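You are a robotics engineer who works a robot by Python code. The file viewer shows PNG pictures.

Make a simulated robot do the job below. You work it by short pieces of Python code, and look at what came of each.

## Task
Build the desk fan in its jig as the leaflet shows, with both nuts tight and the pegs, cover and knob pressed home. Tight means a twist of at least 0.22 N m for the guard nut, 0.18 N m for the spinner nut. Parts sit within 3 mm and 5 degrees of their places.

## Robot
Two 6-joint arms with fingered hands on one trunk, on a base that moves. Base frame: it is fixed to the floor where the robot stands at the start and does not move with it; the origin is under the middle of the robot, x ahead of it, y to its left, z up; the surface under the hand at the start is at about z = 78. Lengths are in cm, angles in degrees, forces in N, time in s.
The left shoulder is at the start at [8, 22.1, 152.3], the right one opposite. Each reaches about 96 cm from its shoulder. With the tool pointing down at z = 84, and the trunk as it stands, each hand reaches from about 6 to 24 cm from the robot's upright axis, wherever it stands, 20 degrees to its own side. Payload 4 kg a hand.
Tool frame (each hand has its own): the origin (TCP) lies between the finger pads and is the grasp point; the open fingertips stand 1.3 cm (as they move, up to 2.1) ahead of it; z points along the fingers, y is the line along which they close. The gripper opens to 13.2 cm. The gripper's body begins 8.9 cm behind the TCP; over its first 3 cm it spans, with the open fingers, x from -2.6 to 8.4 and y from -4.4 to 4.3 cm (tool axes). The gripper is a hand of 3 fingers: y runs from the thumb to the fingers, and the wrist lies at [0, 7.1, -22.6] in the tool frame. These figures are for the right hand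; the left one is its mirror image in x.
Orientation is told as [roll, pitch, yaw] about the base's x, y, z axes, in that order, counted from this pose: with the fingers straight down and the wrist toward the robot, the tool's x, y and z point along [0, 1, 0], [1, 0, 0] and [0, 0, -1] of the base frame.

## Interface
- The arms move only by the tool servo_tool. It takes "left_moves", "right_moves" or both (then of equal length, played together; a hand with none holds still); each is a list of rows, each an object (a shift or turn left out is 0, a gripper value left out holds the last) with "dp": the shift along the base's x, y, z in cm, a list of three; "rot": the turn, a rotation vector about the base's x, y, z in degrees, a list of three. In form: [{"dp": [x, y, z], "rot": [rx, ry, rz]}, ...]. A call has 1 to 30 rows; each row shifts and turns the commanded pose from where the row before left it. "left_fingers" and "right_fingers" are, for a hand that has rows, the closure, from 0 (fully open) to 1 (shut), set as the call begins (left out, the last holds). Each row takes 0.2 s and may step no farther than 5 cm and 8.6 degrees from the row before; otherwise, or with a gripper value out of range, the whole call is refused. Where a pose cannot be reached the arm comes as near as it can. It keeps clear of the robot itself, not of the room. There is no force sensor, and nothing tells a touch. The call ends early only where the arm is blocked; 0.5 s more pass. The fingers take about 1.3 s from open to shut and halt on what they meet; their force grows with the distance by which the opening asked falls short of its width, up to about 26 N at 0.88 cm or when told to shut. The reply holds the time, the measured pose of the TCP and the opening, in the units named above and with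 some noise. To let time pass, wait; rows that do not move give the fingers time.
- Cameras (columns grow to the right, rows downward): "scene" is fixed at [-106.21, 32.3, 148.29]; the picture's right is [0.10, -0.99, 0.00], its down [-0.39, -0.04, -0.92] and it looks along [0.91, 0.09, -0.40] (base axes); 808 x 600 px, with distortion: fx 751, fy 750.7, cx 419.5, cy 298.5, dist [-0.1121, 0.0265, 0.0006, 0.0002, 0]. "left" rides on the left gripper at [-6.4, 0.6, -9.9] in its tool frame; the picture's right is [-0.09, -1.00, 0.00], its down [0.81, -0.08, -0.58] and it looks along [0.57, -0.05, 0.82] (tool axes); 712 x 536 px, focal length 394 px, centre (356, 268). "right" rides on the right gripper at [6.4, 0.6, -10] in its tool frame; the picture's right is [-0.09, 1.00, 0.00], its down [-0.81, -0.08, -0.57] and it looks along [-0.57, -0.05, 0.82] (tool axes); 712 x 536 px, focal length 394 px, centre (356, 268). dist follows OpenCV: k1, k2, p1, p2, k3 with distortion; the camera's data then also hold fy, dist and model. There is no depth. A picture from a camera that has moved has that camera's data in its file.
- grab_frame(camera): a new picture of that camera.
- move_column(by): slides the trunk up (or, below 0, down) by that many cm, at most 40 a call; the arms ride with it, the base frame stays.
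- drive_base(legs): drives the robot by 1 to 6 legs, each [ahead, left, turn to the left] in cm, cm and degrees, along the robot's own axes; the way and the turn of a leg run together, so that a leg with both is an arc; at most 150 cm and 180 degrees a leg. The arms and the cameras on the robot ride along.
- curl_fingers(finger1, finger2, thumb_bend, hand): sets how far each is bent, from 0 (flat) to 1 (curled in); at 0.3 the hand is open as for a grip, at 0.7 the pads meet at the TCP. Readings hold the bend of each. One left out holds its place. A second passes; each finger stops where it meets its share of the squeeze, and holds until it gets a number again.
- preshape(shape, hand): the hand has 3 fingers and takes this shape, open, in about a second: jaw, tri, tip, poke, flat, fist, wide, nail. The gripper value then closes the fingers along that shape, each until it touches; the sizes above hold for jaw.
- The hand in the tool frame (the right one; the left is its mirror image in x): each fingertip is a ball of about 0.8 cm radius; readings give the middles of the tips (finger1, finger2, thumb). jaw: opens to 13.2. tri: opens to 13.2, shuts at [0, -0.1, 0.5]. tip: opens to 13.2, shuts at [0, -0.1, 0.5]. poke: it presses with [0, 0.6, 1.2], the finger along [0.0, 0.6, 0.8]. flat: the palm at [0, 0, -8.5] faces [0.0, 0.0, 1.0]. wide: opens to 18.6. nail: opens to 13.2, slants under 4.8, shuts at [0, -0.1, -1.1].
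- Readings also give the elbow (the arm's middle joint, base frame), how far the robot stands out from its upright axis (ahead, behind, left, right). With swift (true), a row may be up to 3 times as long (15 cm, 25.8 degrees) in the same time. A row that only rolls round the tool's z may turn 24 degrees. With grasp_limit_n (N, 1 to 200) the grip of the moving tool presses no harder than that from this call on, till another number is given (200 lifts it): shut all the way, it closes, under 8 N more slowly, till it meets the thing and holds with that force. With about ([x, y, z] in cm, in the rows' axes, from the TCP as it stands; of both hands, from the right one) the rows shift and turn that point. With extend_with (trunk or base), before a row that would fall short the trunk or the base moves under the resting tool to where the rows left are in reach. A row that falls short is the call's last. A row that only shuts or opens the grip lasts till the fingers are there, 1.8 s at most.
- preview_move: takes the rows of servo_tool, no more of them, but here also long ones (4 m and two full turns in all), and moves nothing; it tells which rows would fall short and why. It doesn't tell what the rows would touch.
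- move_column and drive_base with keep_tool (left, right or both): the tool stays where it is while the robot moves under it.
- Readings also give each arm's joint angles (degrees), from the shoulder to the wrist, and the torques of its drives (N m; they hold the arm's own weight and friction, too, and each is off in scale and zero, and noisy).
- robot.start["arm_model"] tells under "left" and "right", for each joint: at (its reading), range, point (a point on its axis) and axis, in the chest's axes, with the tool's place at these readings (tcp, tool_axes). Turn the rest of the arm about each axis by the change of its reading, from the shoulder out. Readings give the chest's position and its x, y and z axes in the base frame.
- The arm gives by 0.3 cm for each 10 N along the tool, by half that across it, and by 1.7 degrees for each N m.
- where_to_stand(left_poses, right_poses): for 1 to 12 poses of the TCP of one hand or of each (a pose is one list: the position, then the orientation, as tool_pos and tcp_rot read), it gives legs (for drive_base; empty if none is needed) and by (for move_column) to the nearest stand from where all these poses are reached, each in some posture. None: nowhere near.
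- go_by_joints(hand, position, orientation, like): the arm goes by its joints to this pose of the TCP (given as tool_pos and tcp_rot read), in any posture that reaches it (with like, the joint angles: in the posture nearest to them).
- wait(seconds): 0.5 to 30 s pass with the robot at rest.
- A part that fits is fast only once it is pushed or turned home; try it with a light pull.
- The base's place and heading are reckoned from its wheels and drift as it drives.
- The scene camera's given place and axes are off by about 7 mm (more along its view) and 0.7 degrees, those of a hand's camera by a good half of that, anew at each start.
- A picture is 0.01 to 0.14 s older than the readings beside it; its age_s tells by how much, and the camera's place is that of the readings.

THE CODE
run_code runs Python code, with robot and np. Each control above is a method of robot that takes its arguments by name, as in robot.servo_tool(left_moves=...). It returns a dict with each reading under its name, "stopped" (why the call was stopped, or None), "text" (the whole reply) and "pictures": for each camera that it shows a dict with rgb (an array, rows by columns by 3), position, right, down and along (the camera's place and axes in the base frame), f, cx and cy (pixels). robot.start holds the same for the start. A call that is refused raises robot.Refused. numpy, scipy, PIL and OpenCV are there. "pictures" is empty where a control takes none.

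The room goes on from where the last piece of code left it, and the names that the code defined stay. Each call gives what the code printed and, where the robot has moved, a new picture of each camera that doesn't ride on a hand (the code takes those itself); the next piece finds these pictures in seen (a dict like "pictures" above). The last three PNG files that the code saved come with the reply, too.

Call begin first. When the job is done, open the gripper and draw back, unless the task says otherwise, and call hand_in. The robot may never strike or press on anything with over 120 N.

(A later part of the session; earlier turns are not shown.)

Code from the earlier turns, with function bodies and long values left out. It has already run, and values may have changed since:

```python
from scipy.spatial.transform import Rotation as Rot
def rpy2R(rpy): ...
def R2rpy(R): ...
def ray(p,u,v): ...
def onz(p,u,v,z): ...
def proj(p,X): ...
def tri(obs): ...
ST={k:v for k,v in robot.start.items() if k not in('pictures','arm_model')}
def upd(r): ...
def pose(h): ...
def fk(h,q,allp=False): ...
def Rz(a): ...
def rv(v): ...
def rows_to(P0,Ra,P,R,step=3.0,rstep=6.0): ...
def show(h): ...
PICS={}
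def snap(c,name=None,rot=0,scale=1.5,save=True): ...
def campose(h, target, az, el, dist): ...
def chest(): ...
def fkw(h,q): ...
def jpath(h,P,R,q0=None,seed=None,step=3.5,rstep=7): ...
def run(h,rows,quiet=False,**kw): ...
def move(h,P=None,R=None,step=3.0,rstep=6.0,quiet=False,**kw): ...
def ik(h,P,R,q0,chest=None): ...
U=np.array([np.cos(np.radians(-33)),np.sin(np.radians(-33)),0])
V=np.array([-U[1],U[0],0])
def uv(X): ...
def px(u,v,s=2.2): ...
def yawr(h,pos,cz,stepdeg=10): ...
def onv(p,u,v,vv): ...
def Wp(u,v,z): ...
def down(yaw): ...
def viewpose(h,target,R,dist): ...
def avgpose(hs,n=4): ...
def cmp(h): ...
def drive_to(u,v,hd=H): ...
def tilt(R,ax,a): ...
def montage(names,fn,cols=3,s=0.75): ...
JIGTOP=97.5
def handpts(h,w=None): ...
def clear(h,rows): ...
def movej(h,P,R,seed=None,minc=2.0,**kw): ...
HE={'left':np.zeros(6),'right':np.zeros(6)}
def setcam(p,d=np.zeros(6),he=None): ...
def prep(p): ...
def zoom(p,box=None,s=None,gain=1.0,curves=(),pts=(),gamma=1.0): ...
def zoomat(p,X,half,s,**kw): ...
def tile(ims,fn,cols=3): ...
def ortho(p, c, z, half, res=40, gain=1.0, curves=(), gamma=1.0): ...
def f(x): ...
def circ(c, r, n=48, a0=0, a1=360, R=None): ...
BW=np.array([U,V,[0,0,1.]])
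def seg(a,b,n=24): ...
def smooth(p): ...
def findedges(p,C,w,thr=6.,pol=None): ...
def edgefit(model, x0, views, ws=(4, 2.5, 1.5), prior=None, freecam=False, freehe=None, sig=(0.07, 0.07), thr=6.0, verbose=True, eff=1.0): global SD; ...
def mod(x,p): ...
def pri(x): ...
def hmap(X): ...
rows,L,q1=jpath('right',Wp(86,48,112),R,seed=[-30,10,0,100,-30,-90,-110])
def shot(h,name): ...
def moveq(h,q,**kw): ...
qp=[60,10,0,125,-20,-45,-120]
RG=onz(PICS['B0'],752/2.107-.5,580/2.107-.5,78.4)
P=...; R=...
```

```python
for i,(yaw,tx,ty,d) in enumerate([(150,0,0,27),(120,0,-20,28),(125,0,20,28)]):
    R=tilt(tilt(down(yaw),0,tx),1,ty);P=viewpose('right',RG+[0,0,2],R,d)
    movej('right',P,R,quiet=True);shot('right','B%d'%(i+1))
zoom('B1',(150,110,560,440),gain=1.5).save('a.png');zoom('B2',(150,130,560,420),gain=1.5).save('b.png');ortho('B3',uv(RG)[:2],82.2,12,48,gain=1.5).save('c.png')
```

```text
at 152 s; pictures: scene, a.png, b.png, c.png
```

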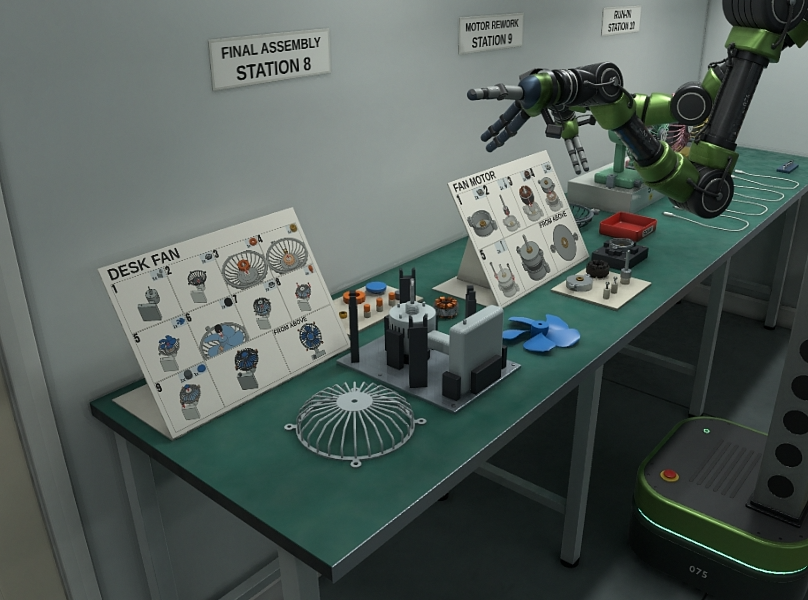

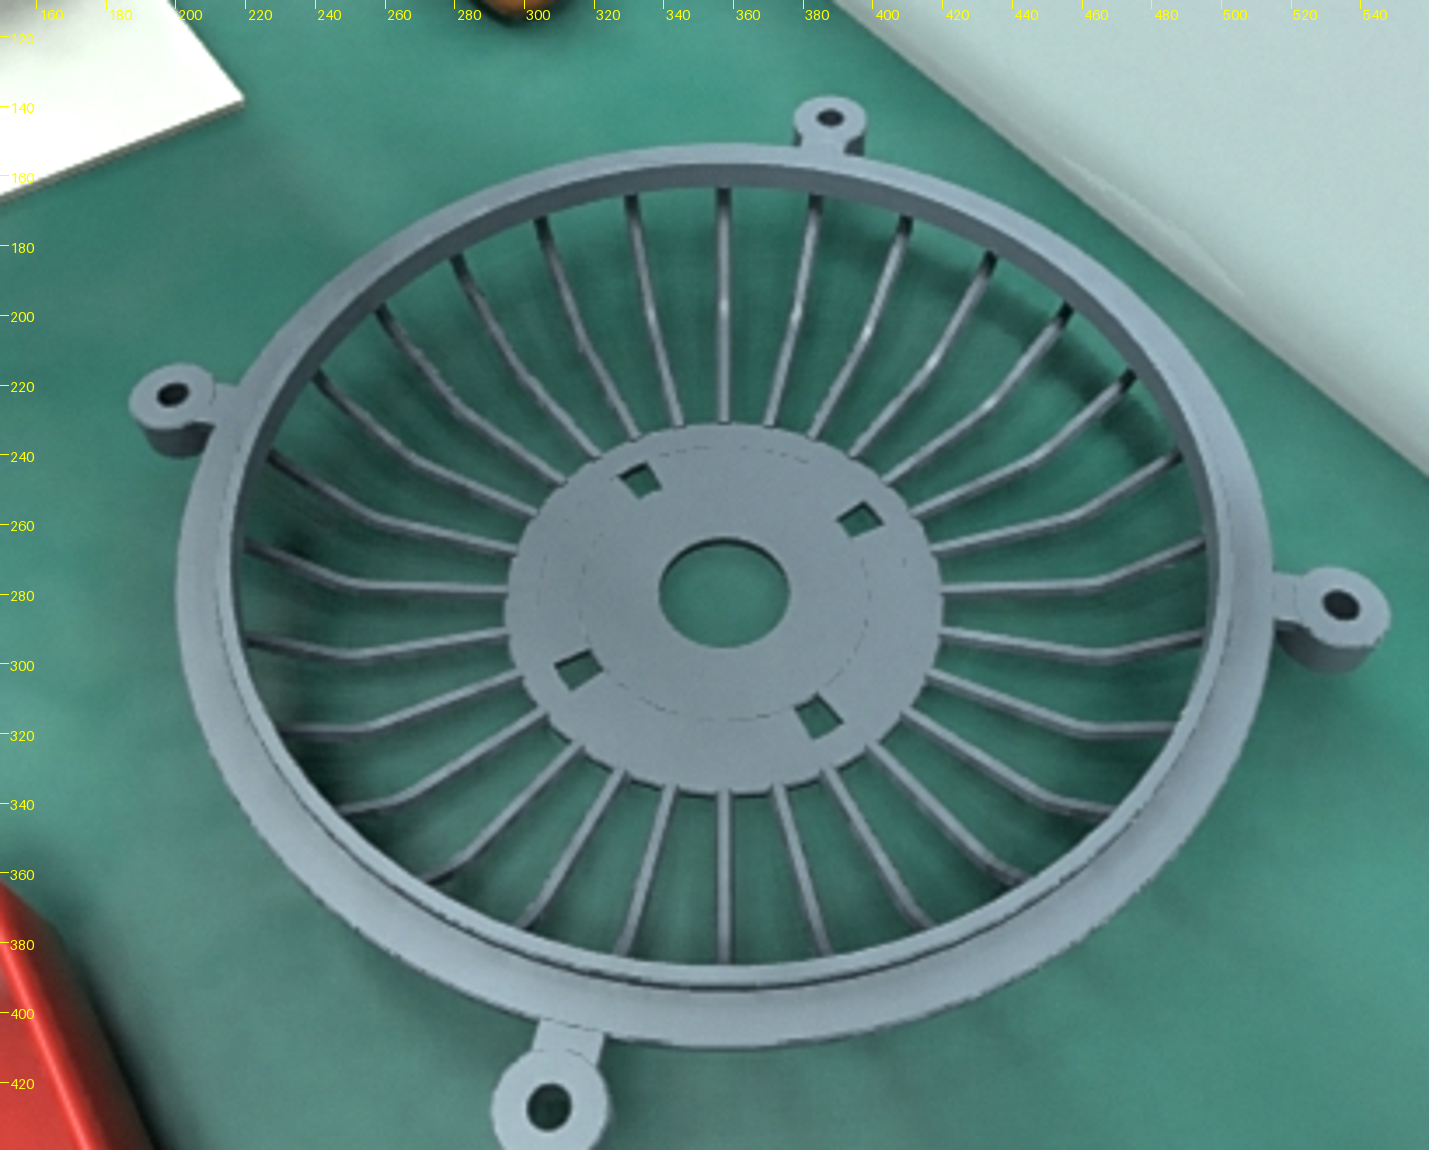

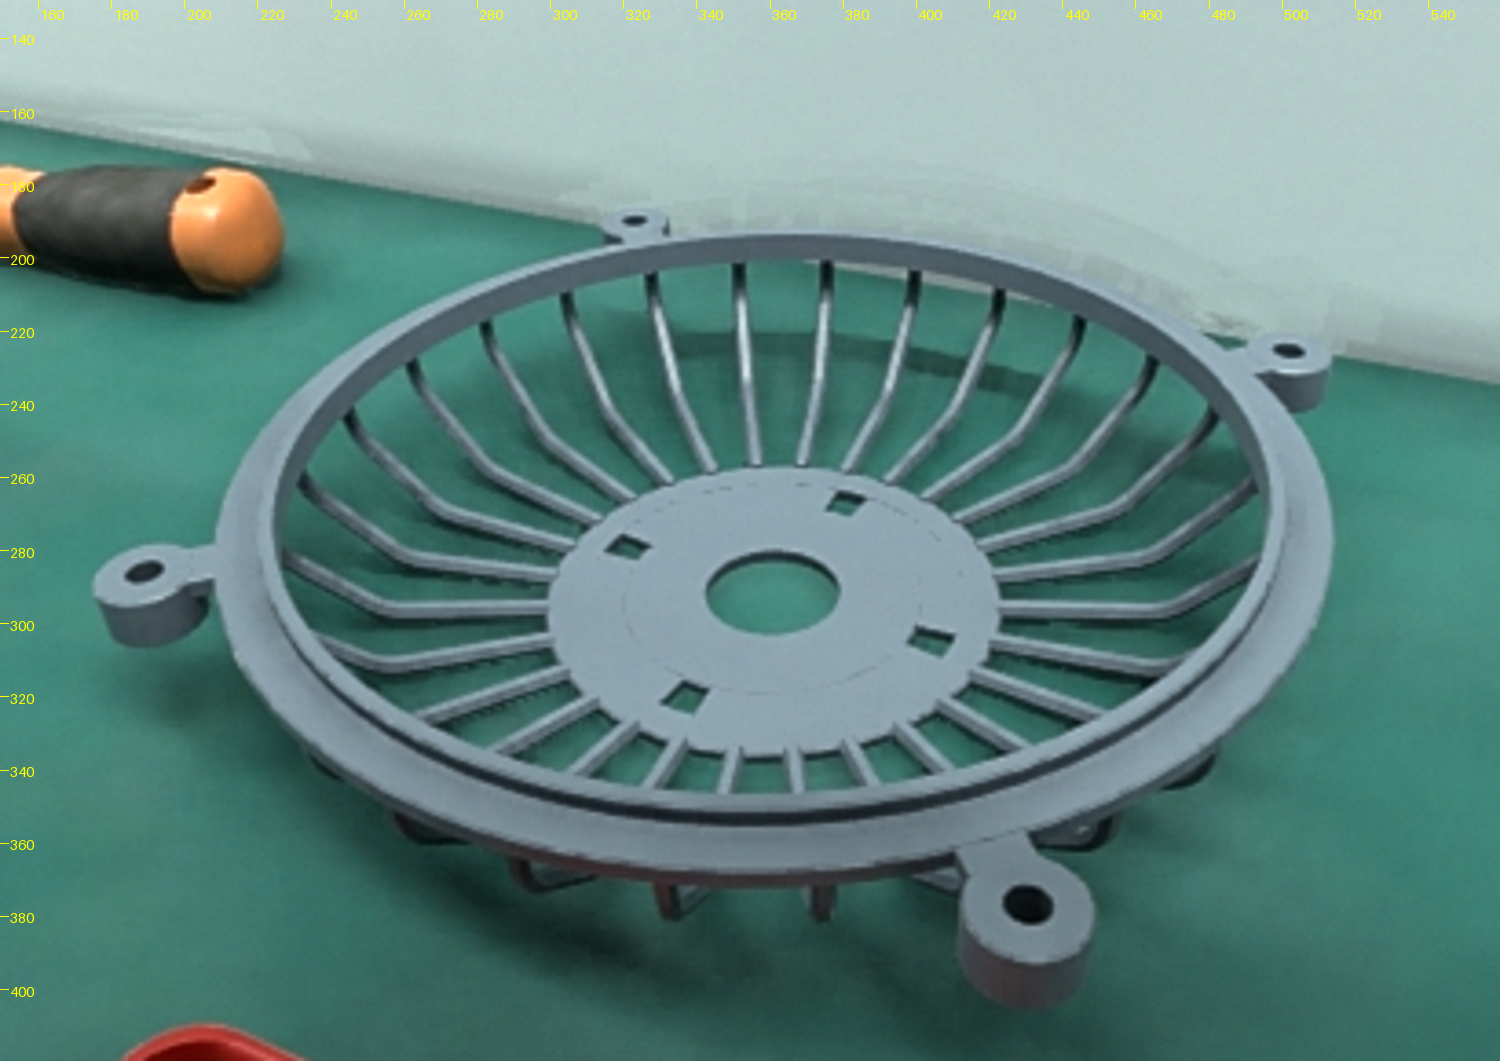

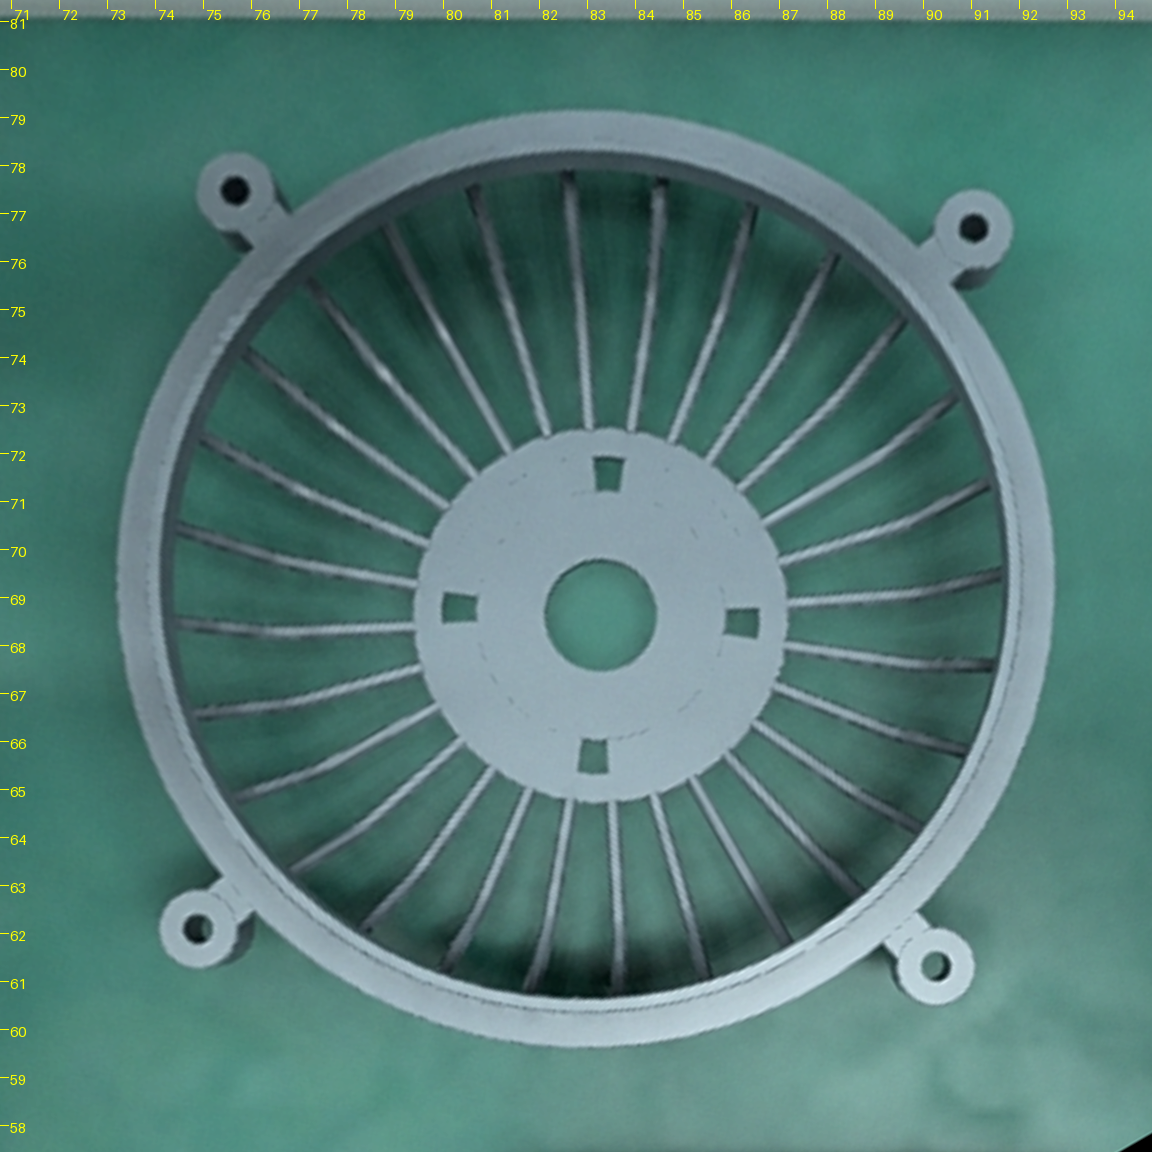

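```python
def pol2(r,a): return np.array([r*np.cos(np.radians(a)),r*np.sin(np.radians(a)),0])
def rgmod(x,p):
    cu,cv,ang,zh,rhole,rhub,zl,rl,rlo,rlh,rrim,zlip,rlip,zlow=x
    c=np.array([cu,cv,0]);Z=np.array([0,0,1.])
    az=np.degrees(np.arctan2(*(c-uv(p['position']))[1::-1]))
    L=[circ(c+zh*Z,rhole,36),circ(c+zh*Z,rhub,60),circ(c+zl*Z,rrim,120),circ(c+zlip*Z,rlip,120),circ(c+zlow*Z,rlip,40,az-60,az+60)]
    for k in range(4):
        a=ang+45+90*k;L+=[circ(c+pol2(rl,a)+zl*Z,rlo,20,a-130,a+130),circ(c+pol2(rl,a)+zl*Z,rlh,14)]
    return L
x0=[82.85,69.45,-3,78.4,1.33,4.5,81.7,11,.83,.31,9.9,82.0,8.9,81.35]
BV=['B0','B1','B2','B3']
tile([zoom(v,(150,110,560,440),1.9,curves=rgmod(x0,PICS[v]),gain=1.4) for v in BV],'b.png',2)
xr=edgefit(rgmod,x0,BV,ws=(4,2.5,1.5),freecam=True)
print(xr)
tile([zoom(v,(150,110,560,440),1.9,curves=rgmod(xr,PICS[v]),gain=1.4) for v in BV],'a.png',2)
```

```text
n [502, 506, 487, 496] med [0.09 0.1  0.16 0.11]
[82.89 69.46 -2.89 78.45  1.35  4.49 81.77 11.08  0.83  0.3   9.95 82.1   8.9  81.42]
at 152 s; pictures: b.png, a.png
```

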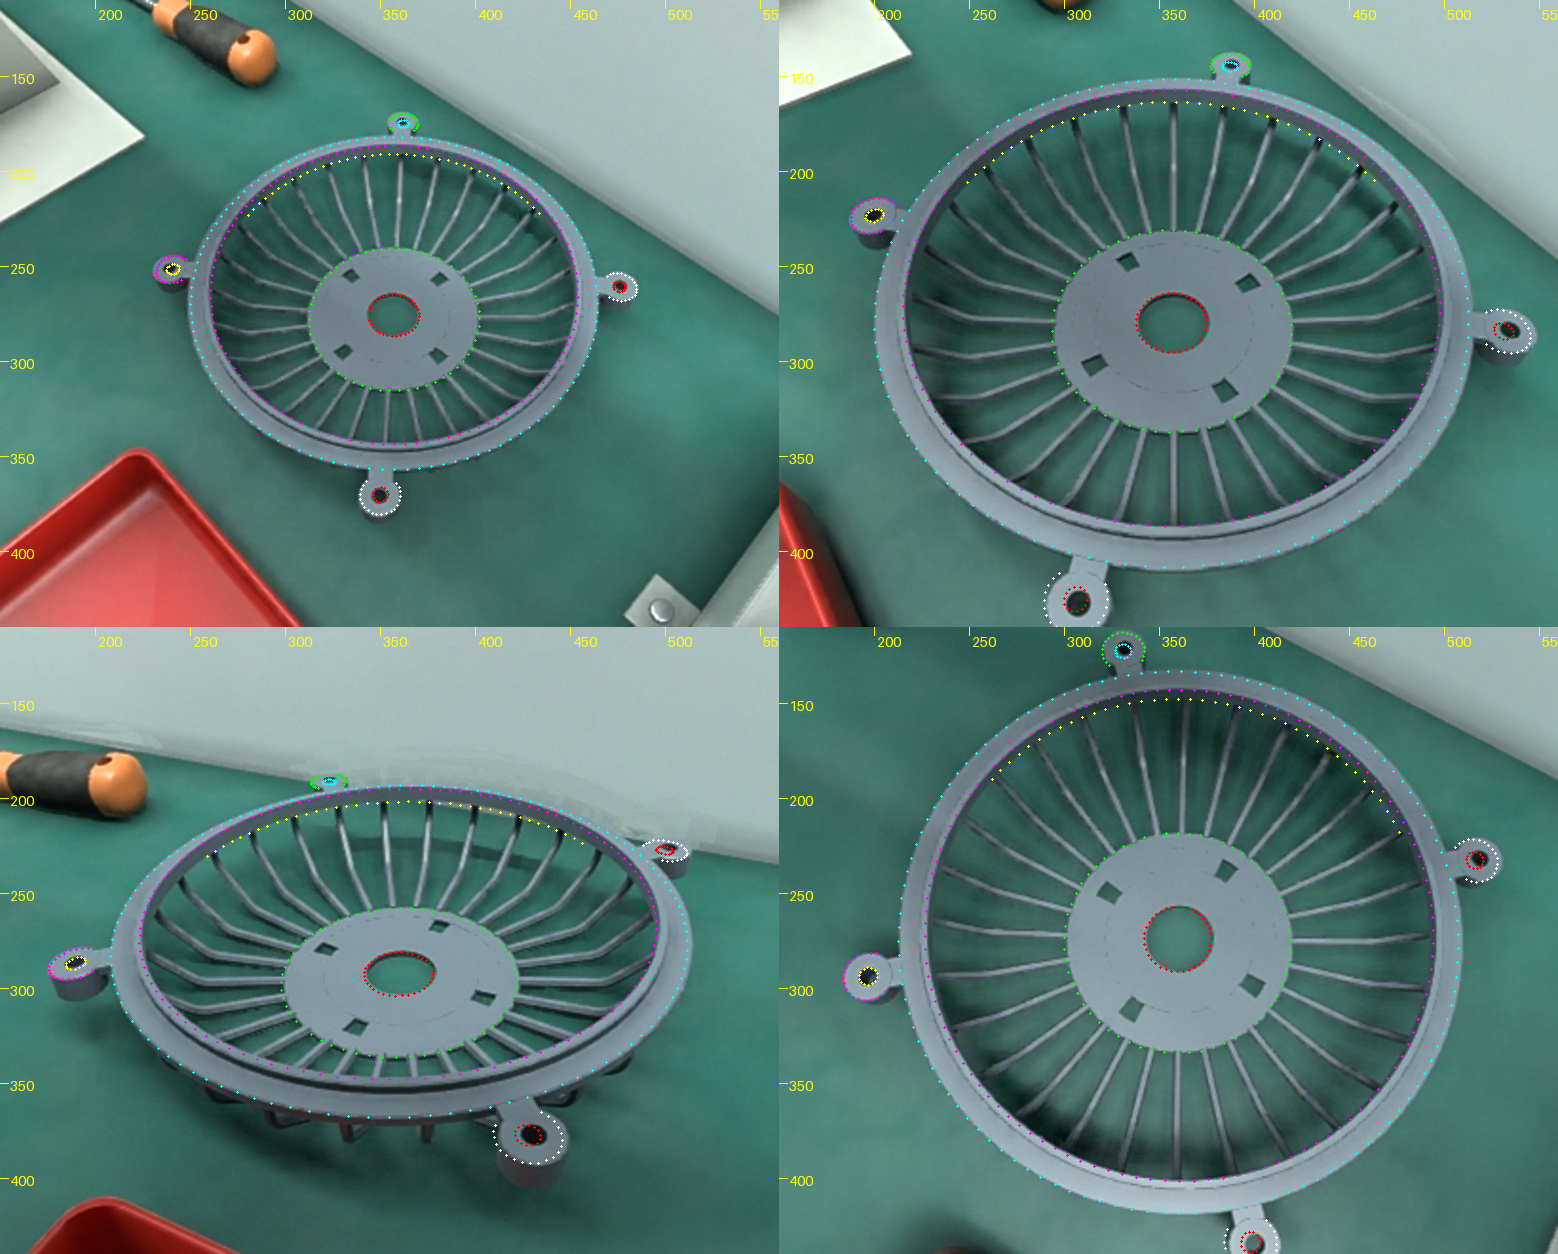

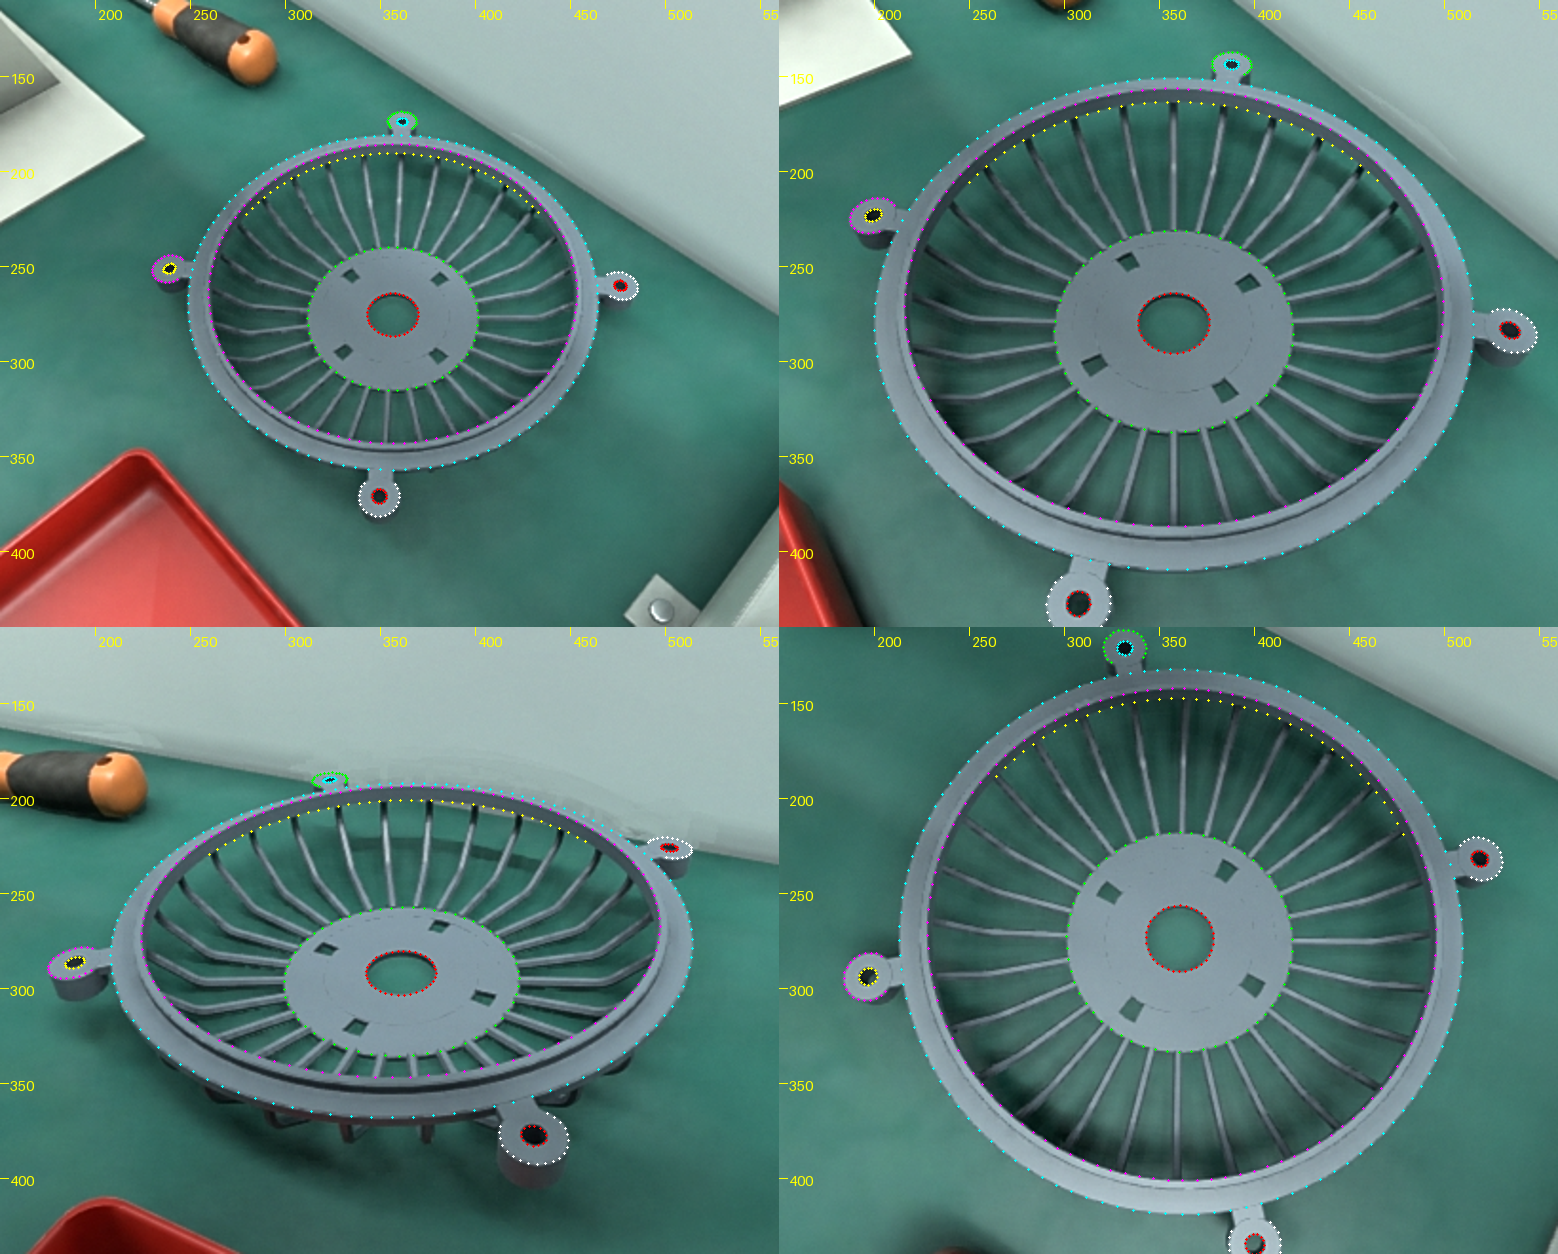

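```python
RGX=xr.copy()
Rg=down(150);Pg=Wp(xr[0],xr[1],81.45)
for cz in(140,136,132):
    c,A=chest();print(cz,ik('right',Pg,Rg,ST['right_joint angles'],(np.r_[c[:2],cz],A)),ik('right',Pg+[0,0,14],Rg,ST['right_joint angles'],(np.r_[c[:2],cz],A)))
movej('right',Pg+[0,0,12],Rg)
upd(robot.move_column(by=-9,keep_tool='right'));print(ST['chest position'])
upd(robot.servo_tool(right_moves=[{}],right_fingers=0.36));print(ST['right_opening'],ST['right_fingertips'])
move('right',Pg+[0,0,3],Rg,step=2)
p=shot('right','B4')
def tipsw(p): P,R=p['fk'];return [P+R@t for t in p['tips']]
zoom(p,curves=rgmod(xr,p),pts=tipsw(p),gain=1.3).save('a.png')
```

```text
140 (array([ -14.93,   29.06,    0.  ,   58.84,  -30.97,  -60.79, -126.9 ]), np.float64(2.410928428338608e-14)) (array([ -14.94,   30.33,    0.  ,   80.24,  -27.08,  -80.69, -138.49]), np.float64(2.1968670214843211e-13))
136 (array([ -14.93,   28.38,    0.  ,   66.62,  -29.22,  -66.94, -130.86]), np.float64(2.9662304190296008e-12)) (array([ -14.94,   32.23,    0.  ,   84.  ,  -26.77,  -85.73, -141.07]), np.float64(3.596542585816285e-13))
132 (array([ -14.93,   28.62,    0.  ,   72.89,  -28.07,  -72.66, -134.19]), np.float64(8.315826090678143e-12)) (array([ -14.94,   34.66,    0.  ,   86.95,  -26.69,  -90.55, -143.49]), np.float64(5.628988178865908e-13))
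right [107.4, 12.97, 93.36] [0.2, -0.3, -153.2] open 18.39 q [-14.8, 28.4, 0.0, 73.0, -28.0, -72.7, -134.2] t 153.7
[60.54, -36.93, 135.24]
11.88 [[1.22, 6.49, 0.6], [-1.23, 6.53, 0.62], [0.06, -6.53, 0.62]]
right [107.44, 13.2, 84.49] [0.1, 0.2, -152.7] open 11.86 q [-14.8, 28.2, 0.0, 73.3, -28.1, -72.2, -134.4] t 159.2
at 160 s; pictures: scene, a.png
```

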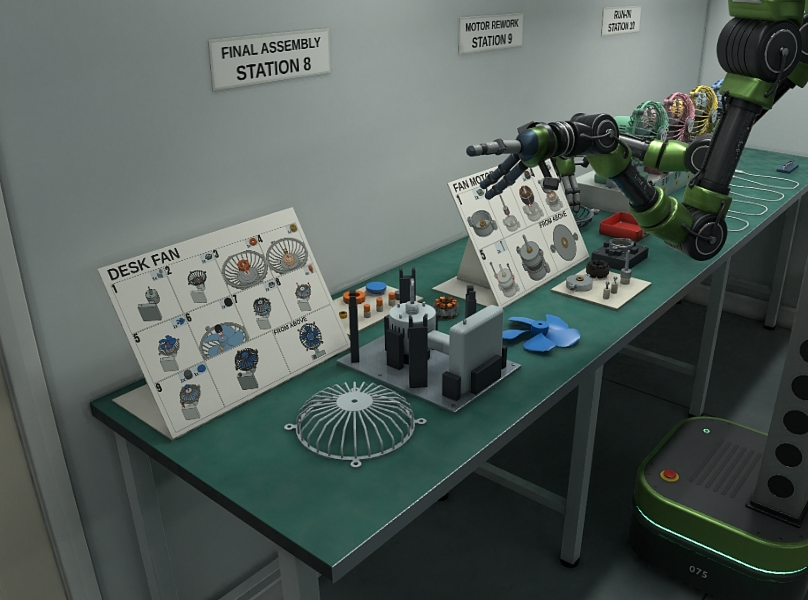

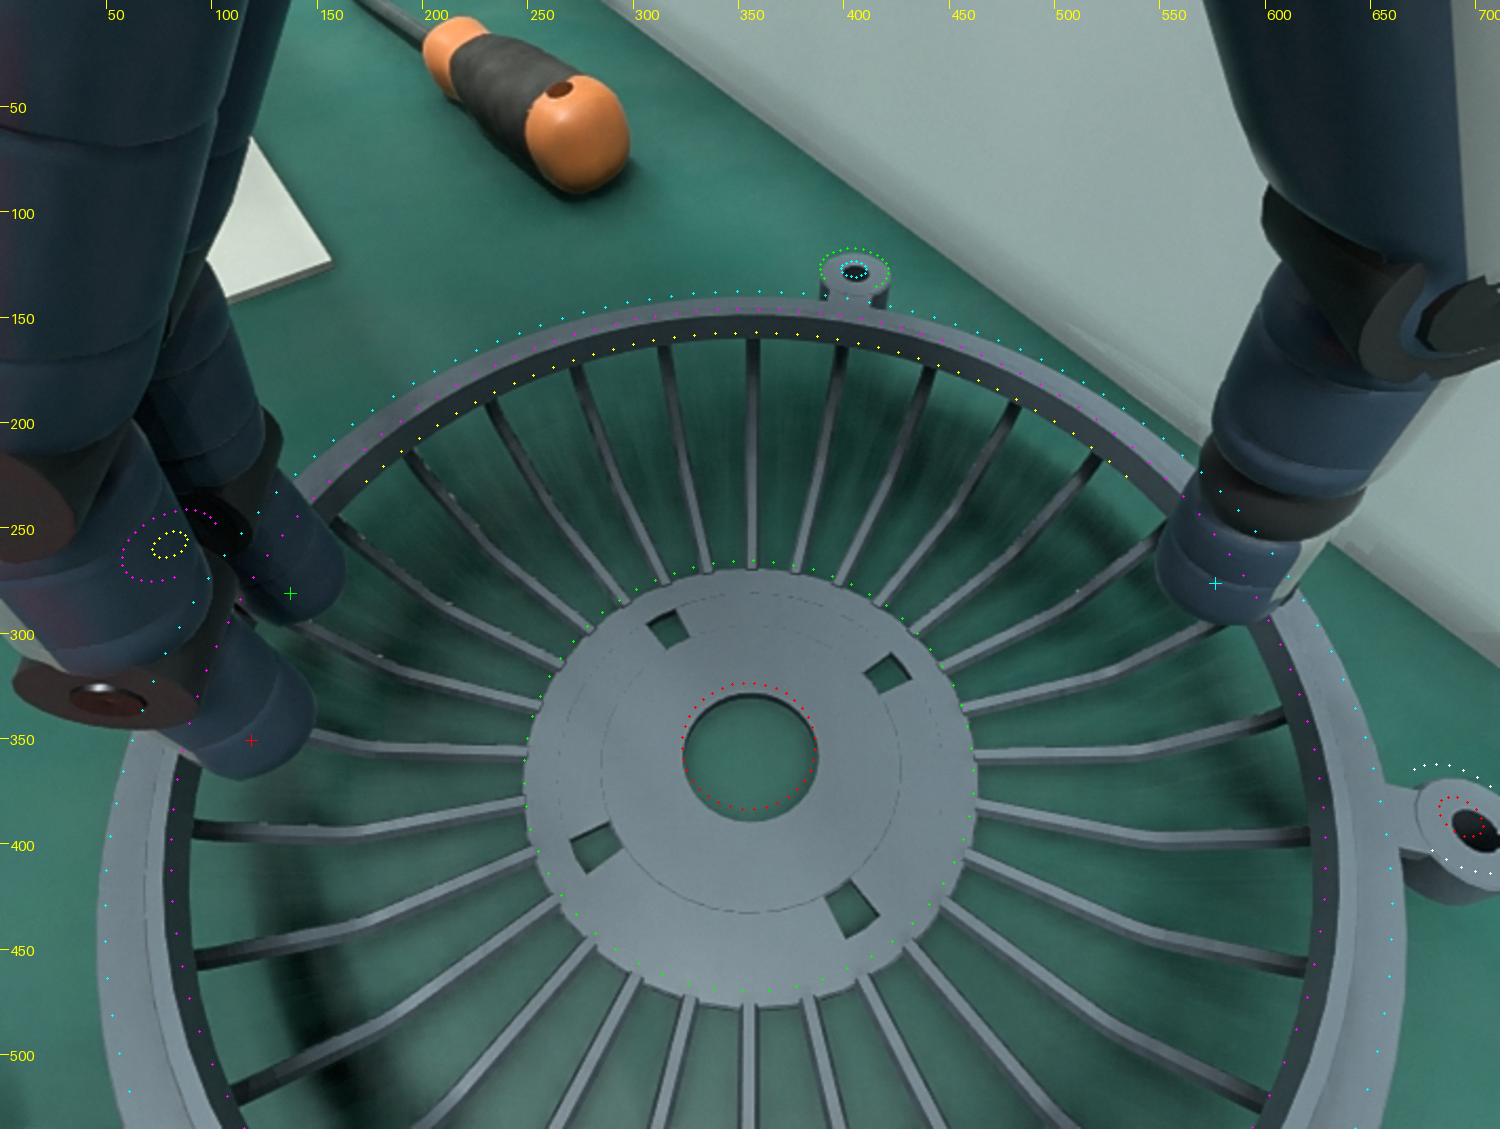

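```python
MOUNT={}
def mount(h):
    L=[p for p in PICS.values() if p.get('h')==h and 'o0' in p]
    t=np.mean([p['pose'][1].T@(p['o0']-p['pose'][0]) for p in L],0)
    R=Rot.from_matrix([p['pose'][1].T@p['R0'] for p in L]).mean().as_matrix()
    MOUNT[h]=(t+R@HE[h][:3],R@rv(HE[h][3:]));return t,MOUNT[h]
print(mount('right'))
def vtool(p):
    t,R=MOUNT[p['h']];Rc=np.stack([p['right'],p['down'],p['along']],1);Rt=Rc@R.T
    return p['position']-Rt@t,Rt
def locate(p,curvefn,ws=(8,4,2,1.5),sig=(.3,.15),**kw):
    edgefit(lambda x,p:curvefn(p),[],[p],ws=ws,freecam=True,sig=sig,**kw);P,R=vtool(p)
    return P,R
P,R=locate(p,lambda p:rgmod(RGX,p))
print(p['d'],'visual',uv(P),R2rpy(R),'reading',uv(p['pose'][0]),'fk',uv(p['fk'][0]),'goal',uv(Pg),R2rpy(Rg))
zoom(p,curves=rgmod(RGX,p),pts=[P+R@t for t in p['tips']],gain=1.3).save('a.png')
```

```text
(array([  6.38,   0.58, -10.04]), (array([ 6.36,  0.56, -9.89]), array([[ 0.09,  0.82, -0.57],
       [-1.  ,  0.07, -0.04],
       [ 0.01,  0.57,  0.82]])))
n [327] med [0.13]
[-0.14  0.2  -0.08  0.09  0.01 -0.09] visual [82.85 69.56 84.34] [  -0.02    0.24 -152.76] reading [82.93 69.59 84.48] fk [83.31 69.25 84.46] goal [82.89 69.46 81.45] [   0.    0. -153.]
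at 160 s; pictures: a.png
```

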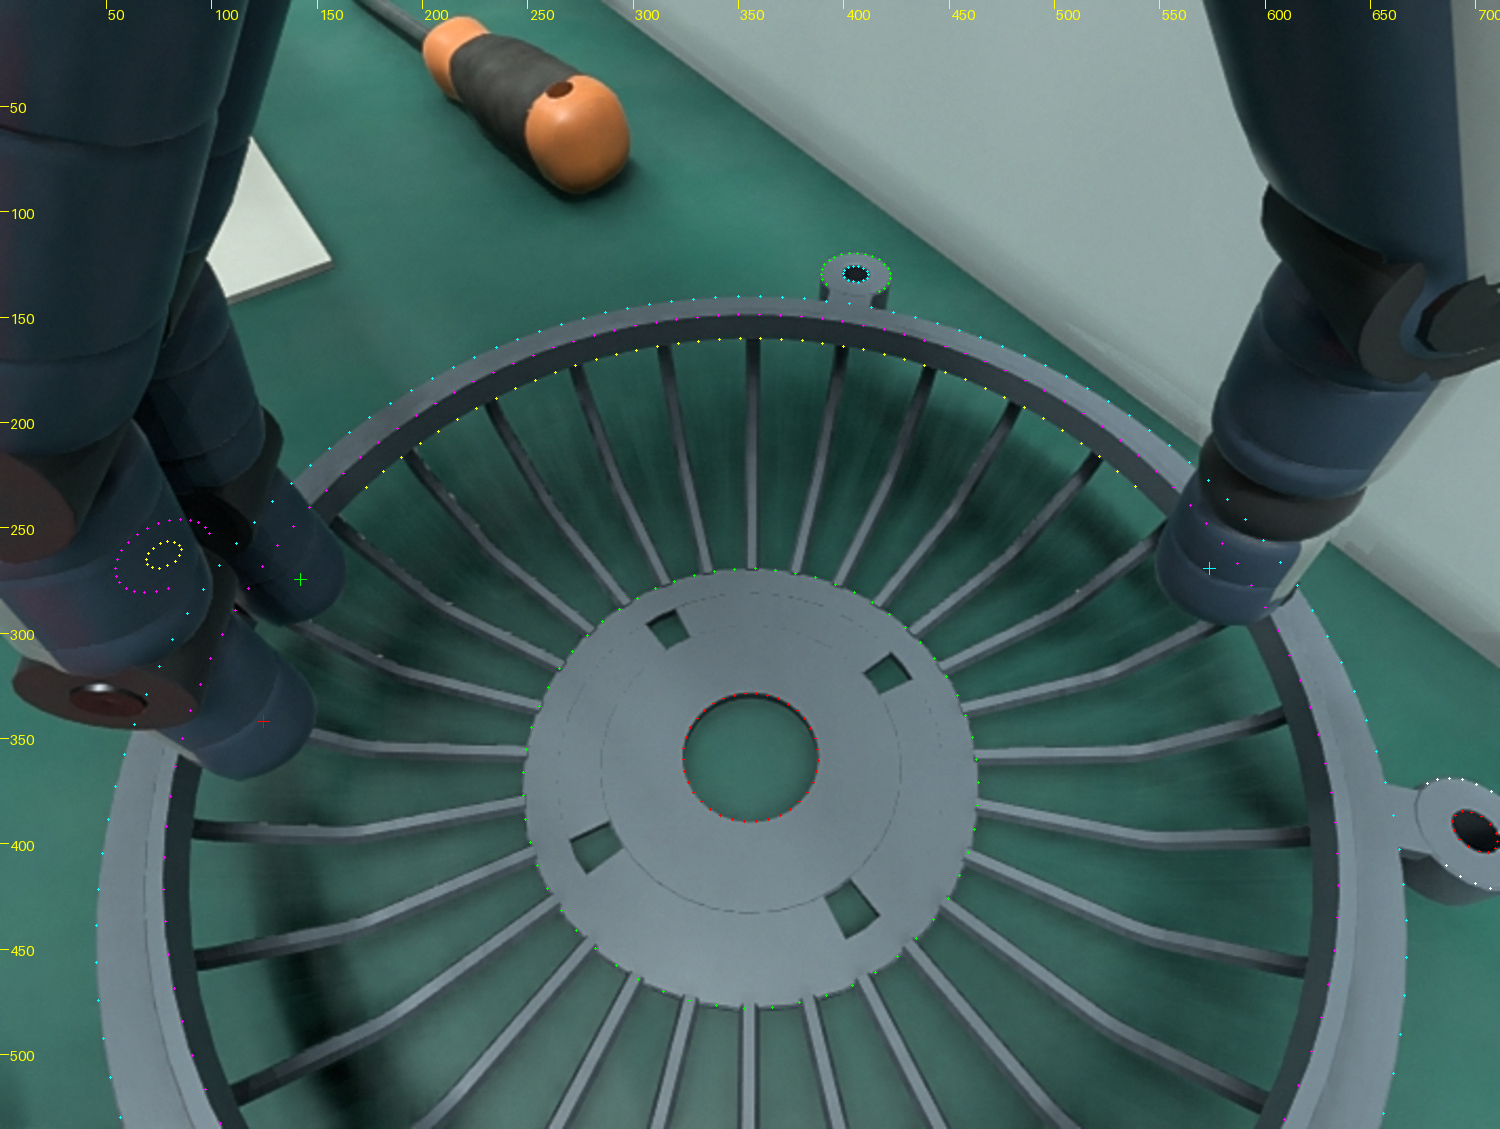

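```python
def rel(h,d=(0,0,0),rot=(0,0,0),step=1.0,rstep=5,bench=True,quiet=True,**kw):
    d=np.array(d,float)@BW if bench else np.array(d,float);w=np.array(rot,float)@BW if bench else np.array(rot,float)
    n=int(max(1,np.ceil(np.linalg.norm(d)/step-1e-6),np.ceil(np.linalg.norm(w)/rstep-1e-6)))
    return run(h,[dict(dp=(d/n).tolist(),rot=(w/n).tolist()) for _ in range(n)],quiet,**kw)
def correct(h,Pn,Rn,Pt,Rt,**kw):
    return rel(h,Pt-Pn,Rot.from_matrix(Rt@Rn.T).as_rotvec(degrees=True),bench=False,**kw)
def grip(h,c,lim=None,show_=True):
    kw={} if lim is None else dict(grasp_limit_n=lim)
    r=upd(robot.servo_tool(**{h+'_moves':[{}],h+'_fingers':float(c)},**kw))
    if show_: print('grip',c,'open',r[h+'_opening'],r[h+'_bend'],r[h+'_fingertips'])
grip('right',.3)
correct('right',P,R,Pg,Rg)
p=shot('right','B5');P,R=locate(p,lambda p:rgmod(RGX,p));print(uv(P),R2rpy(R))
for o in(13.8,14.3,14.7,15.1):
    grip('right',1-o/18.6)
p=shot('right','B6');P,R=locate(p,lambda p:rgmod(RGX,p));print(uv(P),R2rpy(R))
zoom(p,curves=rgmod(RGX,p),pts=[P+R@t for t in p['tips']],gain=1.3).save('a.png')
```

```text
grip 0.3 open 12.97 [0.3, 0.31, 0.31] [[1.27, 7.41, 0.49], [-1.21, 7.3, 0.55], [0.02, -7.49, 0.37]]
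n [277] med [0.12]
[82.85 69.4  81.49] [  -0.09   -0.28 -153.23]
grip 0.25806451612903225 open 13.63 [0.28, 0.28, 0.3] [[1.25, 7.67, 0.33], [-1.31, 7.7, 0.46], [-0.05, -7.74, 0.24]]
grip 0.23118279569892475 open 14.3 [0.25, 0.26, 0.31] [[1.2, 7.88, 0.19], [-1.2, 7.86, 0.11], [-0.02, -8.03, 0.06]]
grip 0.20967741935483886 open 14.72 [0.25, 0.25, 0.31] [[1.2, 7.88, 0.19], [-1.2, 7.86, 0.11], [-0.02, -8.03, 0.06]]
grip 0.18817204301075274 open 14.96 [0.25, 0.25, 0.31] [[1.23, 8.01, 0.09], [-1.24, 7.92, 0.05], [-0.02, -8.03, 0.06]]
n [286] med [0.11]
[82.89 69.45 81.43] [   0.17   -0.12 -153.22]
at 166 s; pictures: scene, a.png
```

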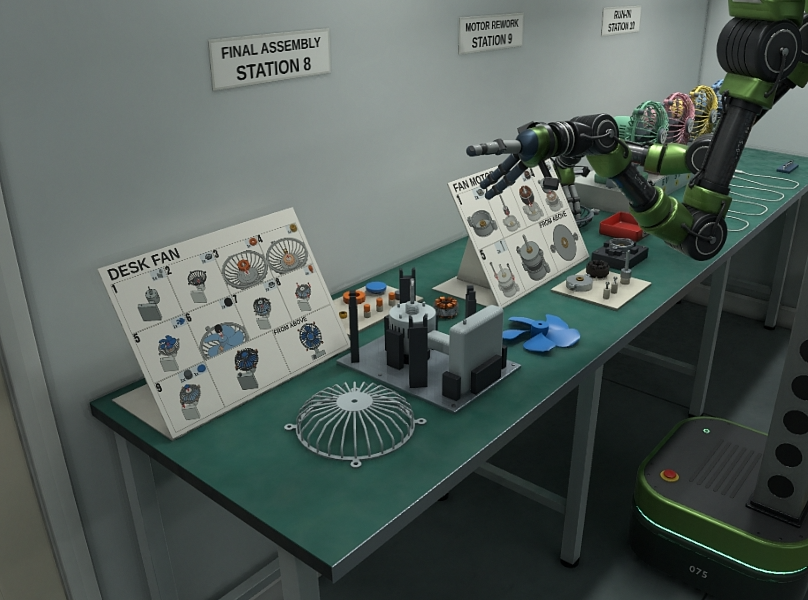

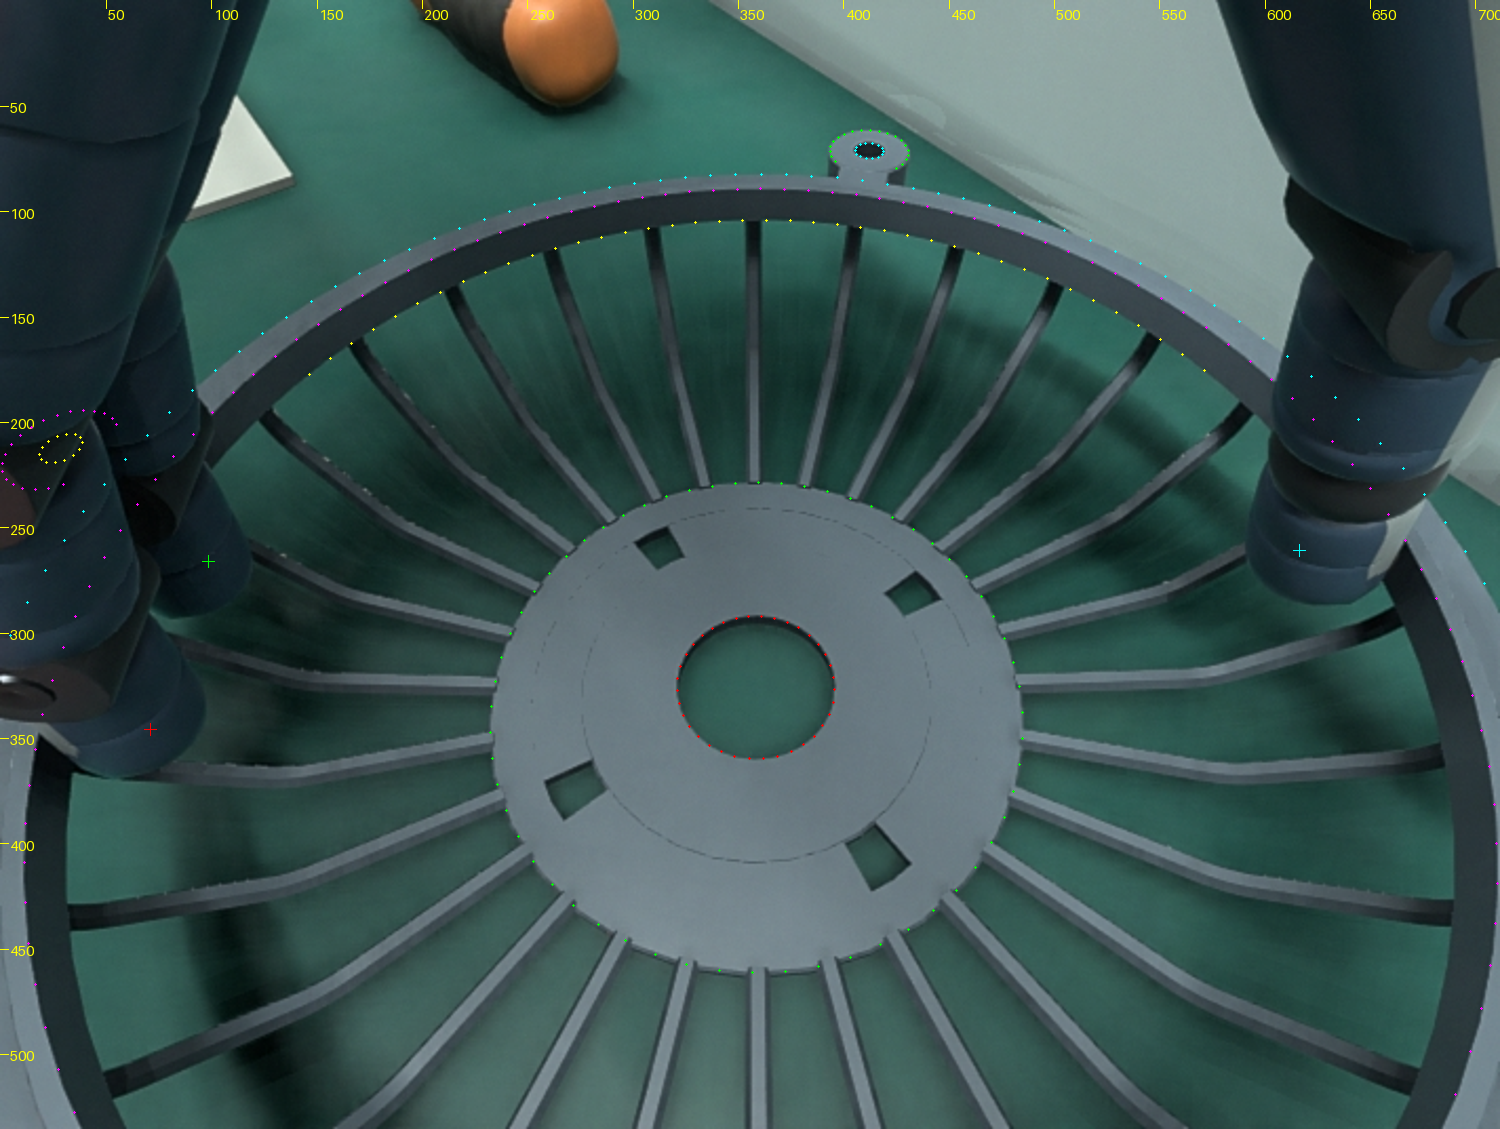

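```python
def inhand(p,ref,curvefn,ws=(6,3,1.5),sig=(1,3)):
    q=dict(rgb=p['rgb'],f=p['f'],cx=p['cx'],cy=p['cy'],h=p['h'],o0=ref['o0'],R0=ref['R0'],d=ref['d'].copy())
    setcam(q,q['d']);P,R=locate(q,curvefn,ws=ws,sig=sig);return P,R,q
grip('right',1-15.3/18.6)
rel('right',(0,0,1.5),step=.5)
p=shot('right','B7');P,R,q=inhand(p,PICS['B6'],lambda p:rgmod(RGX,p));print(uv(P),R2rpy(R),uv(pose('right')[0]))
upd(robot.wait(seconds=5))
p=shot('right','B8');P,R,q=inhand(p,PICS['B6'],lambda p:rgmod(RGX,p));print(uv(P),R2rpy(R),uv(pose('right')[0]),ST['right_fingertips'])
zoom(q,curves=rgmod(RGX,q),gain=1.3).save('a.png')
```

```text
grip 0.17741935483870974 open 16.62 [0.02, 0.24, 0.0] [[1.29, 10.2, -1.19], [-1.16, 8.09, -0.42], [-0.04, -10.84, -1.78]]
n [58] med [0.7]
[82.67 69.57 81.42] [   1.08    0.06 -152.4 ] [82.98 69.38 83.12]
n [66] med [0.7]
[82.69 69.5  81.45] [   1.32    0.11 -152.89] [82.98 69.38 83.12] [[1.12, 8.51, -0.18], [-1.21, 8.45, -0.11], [-0.02, -8.43, -0.17]]
at 180 s; pictures: scene, a.png
```

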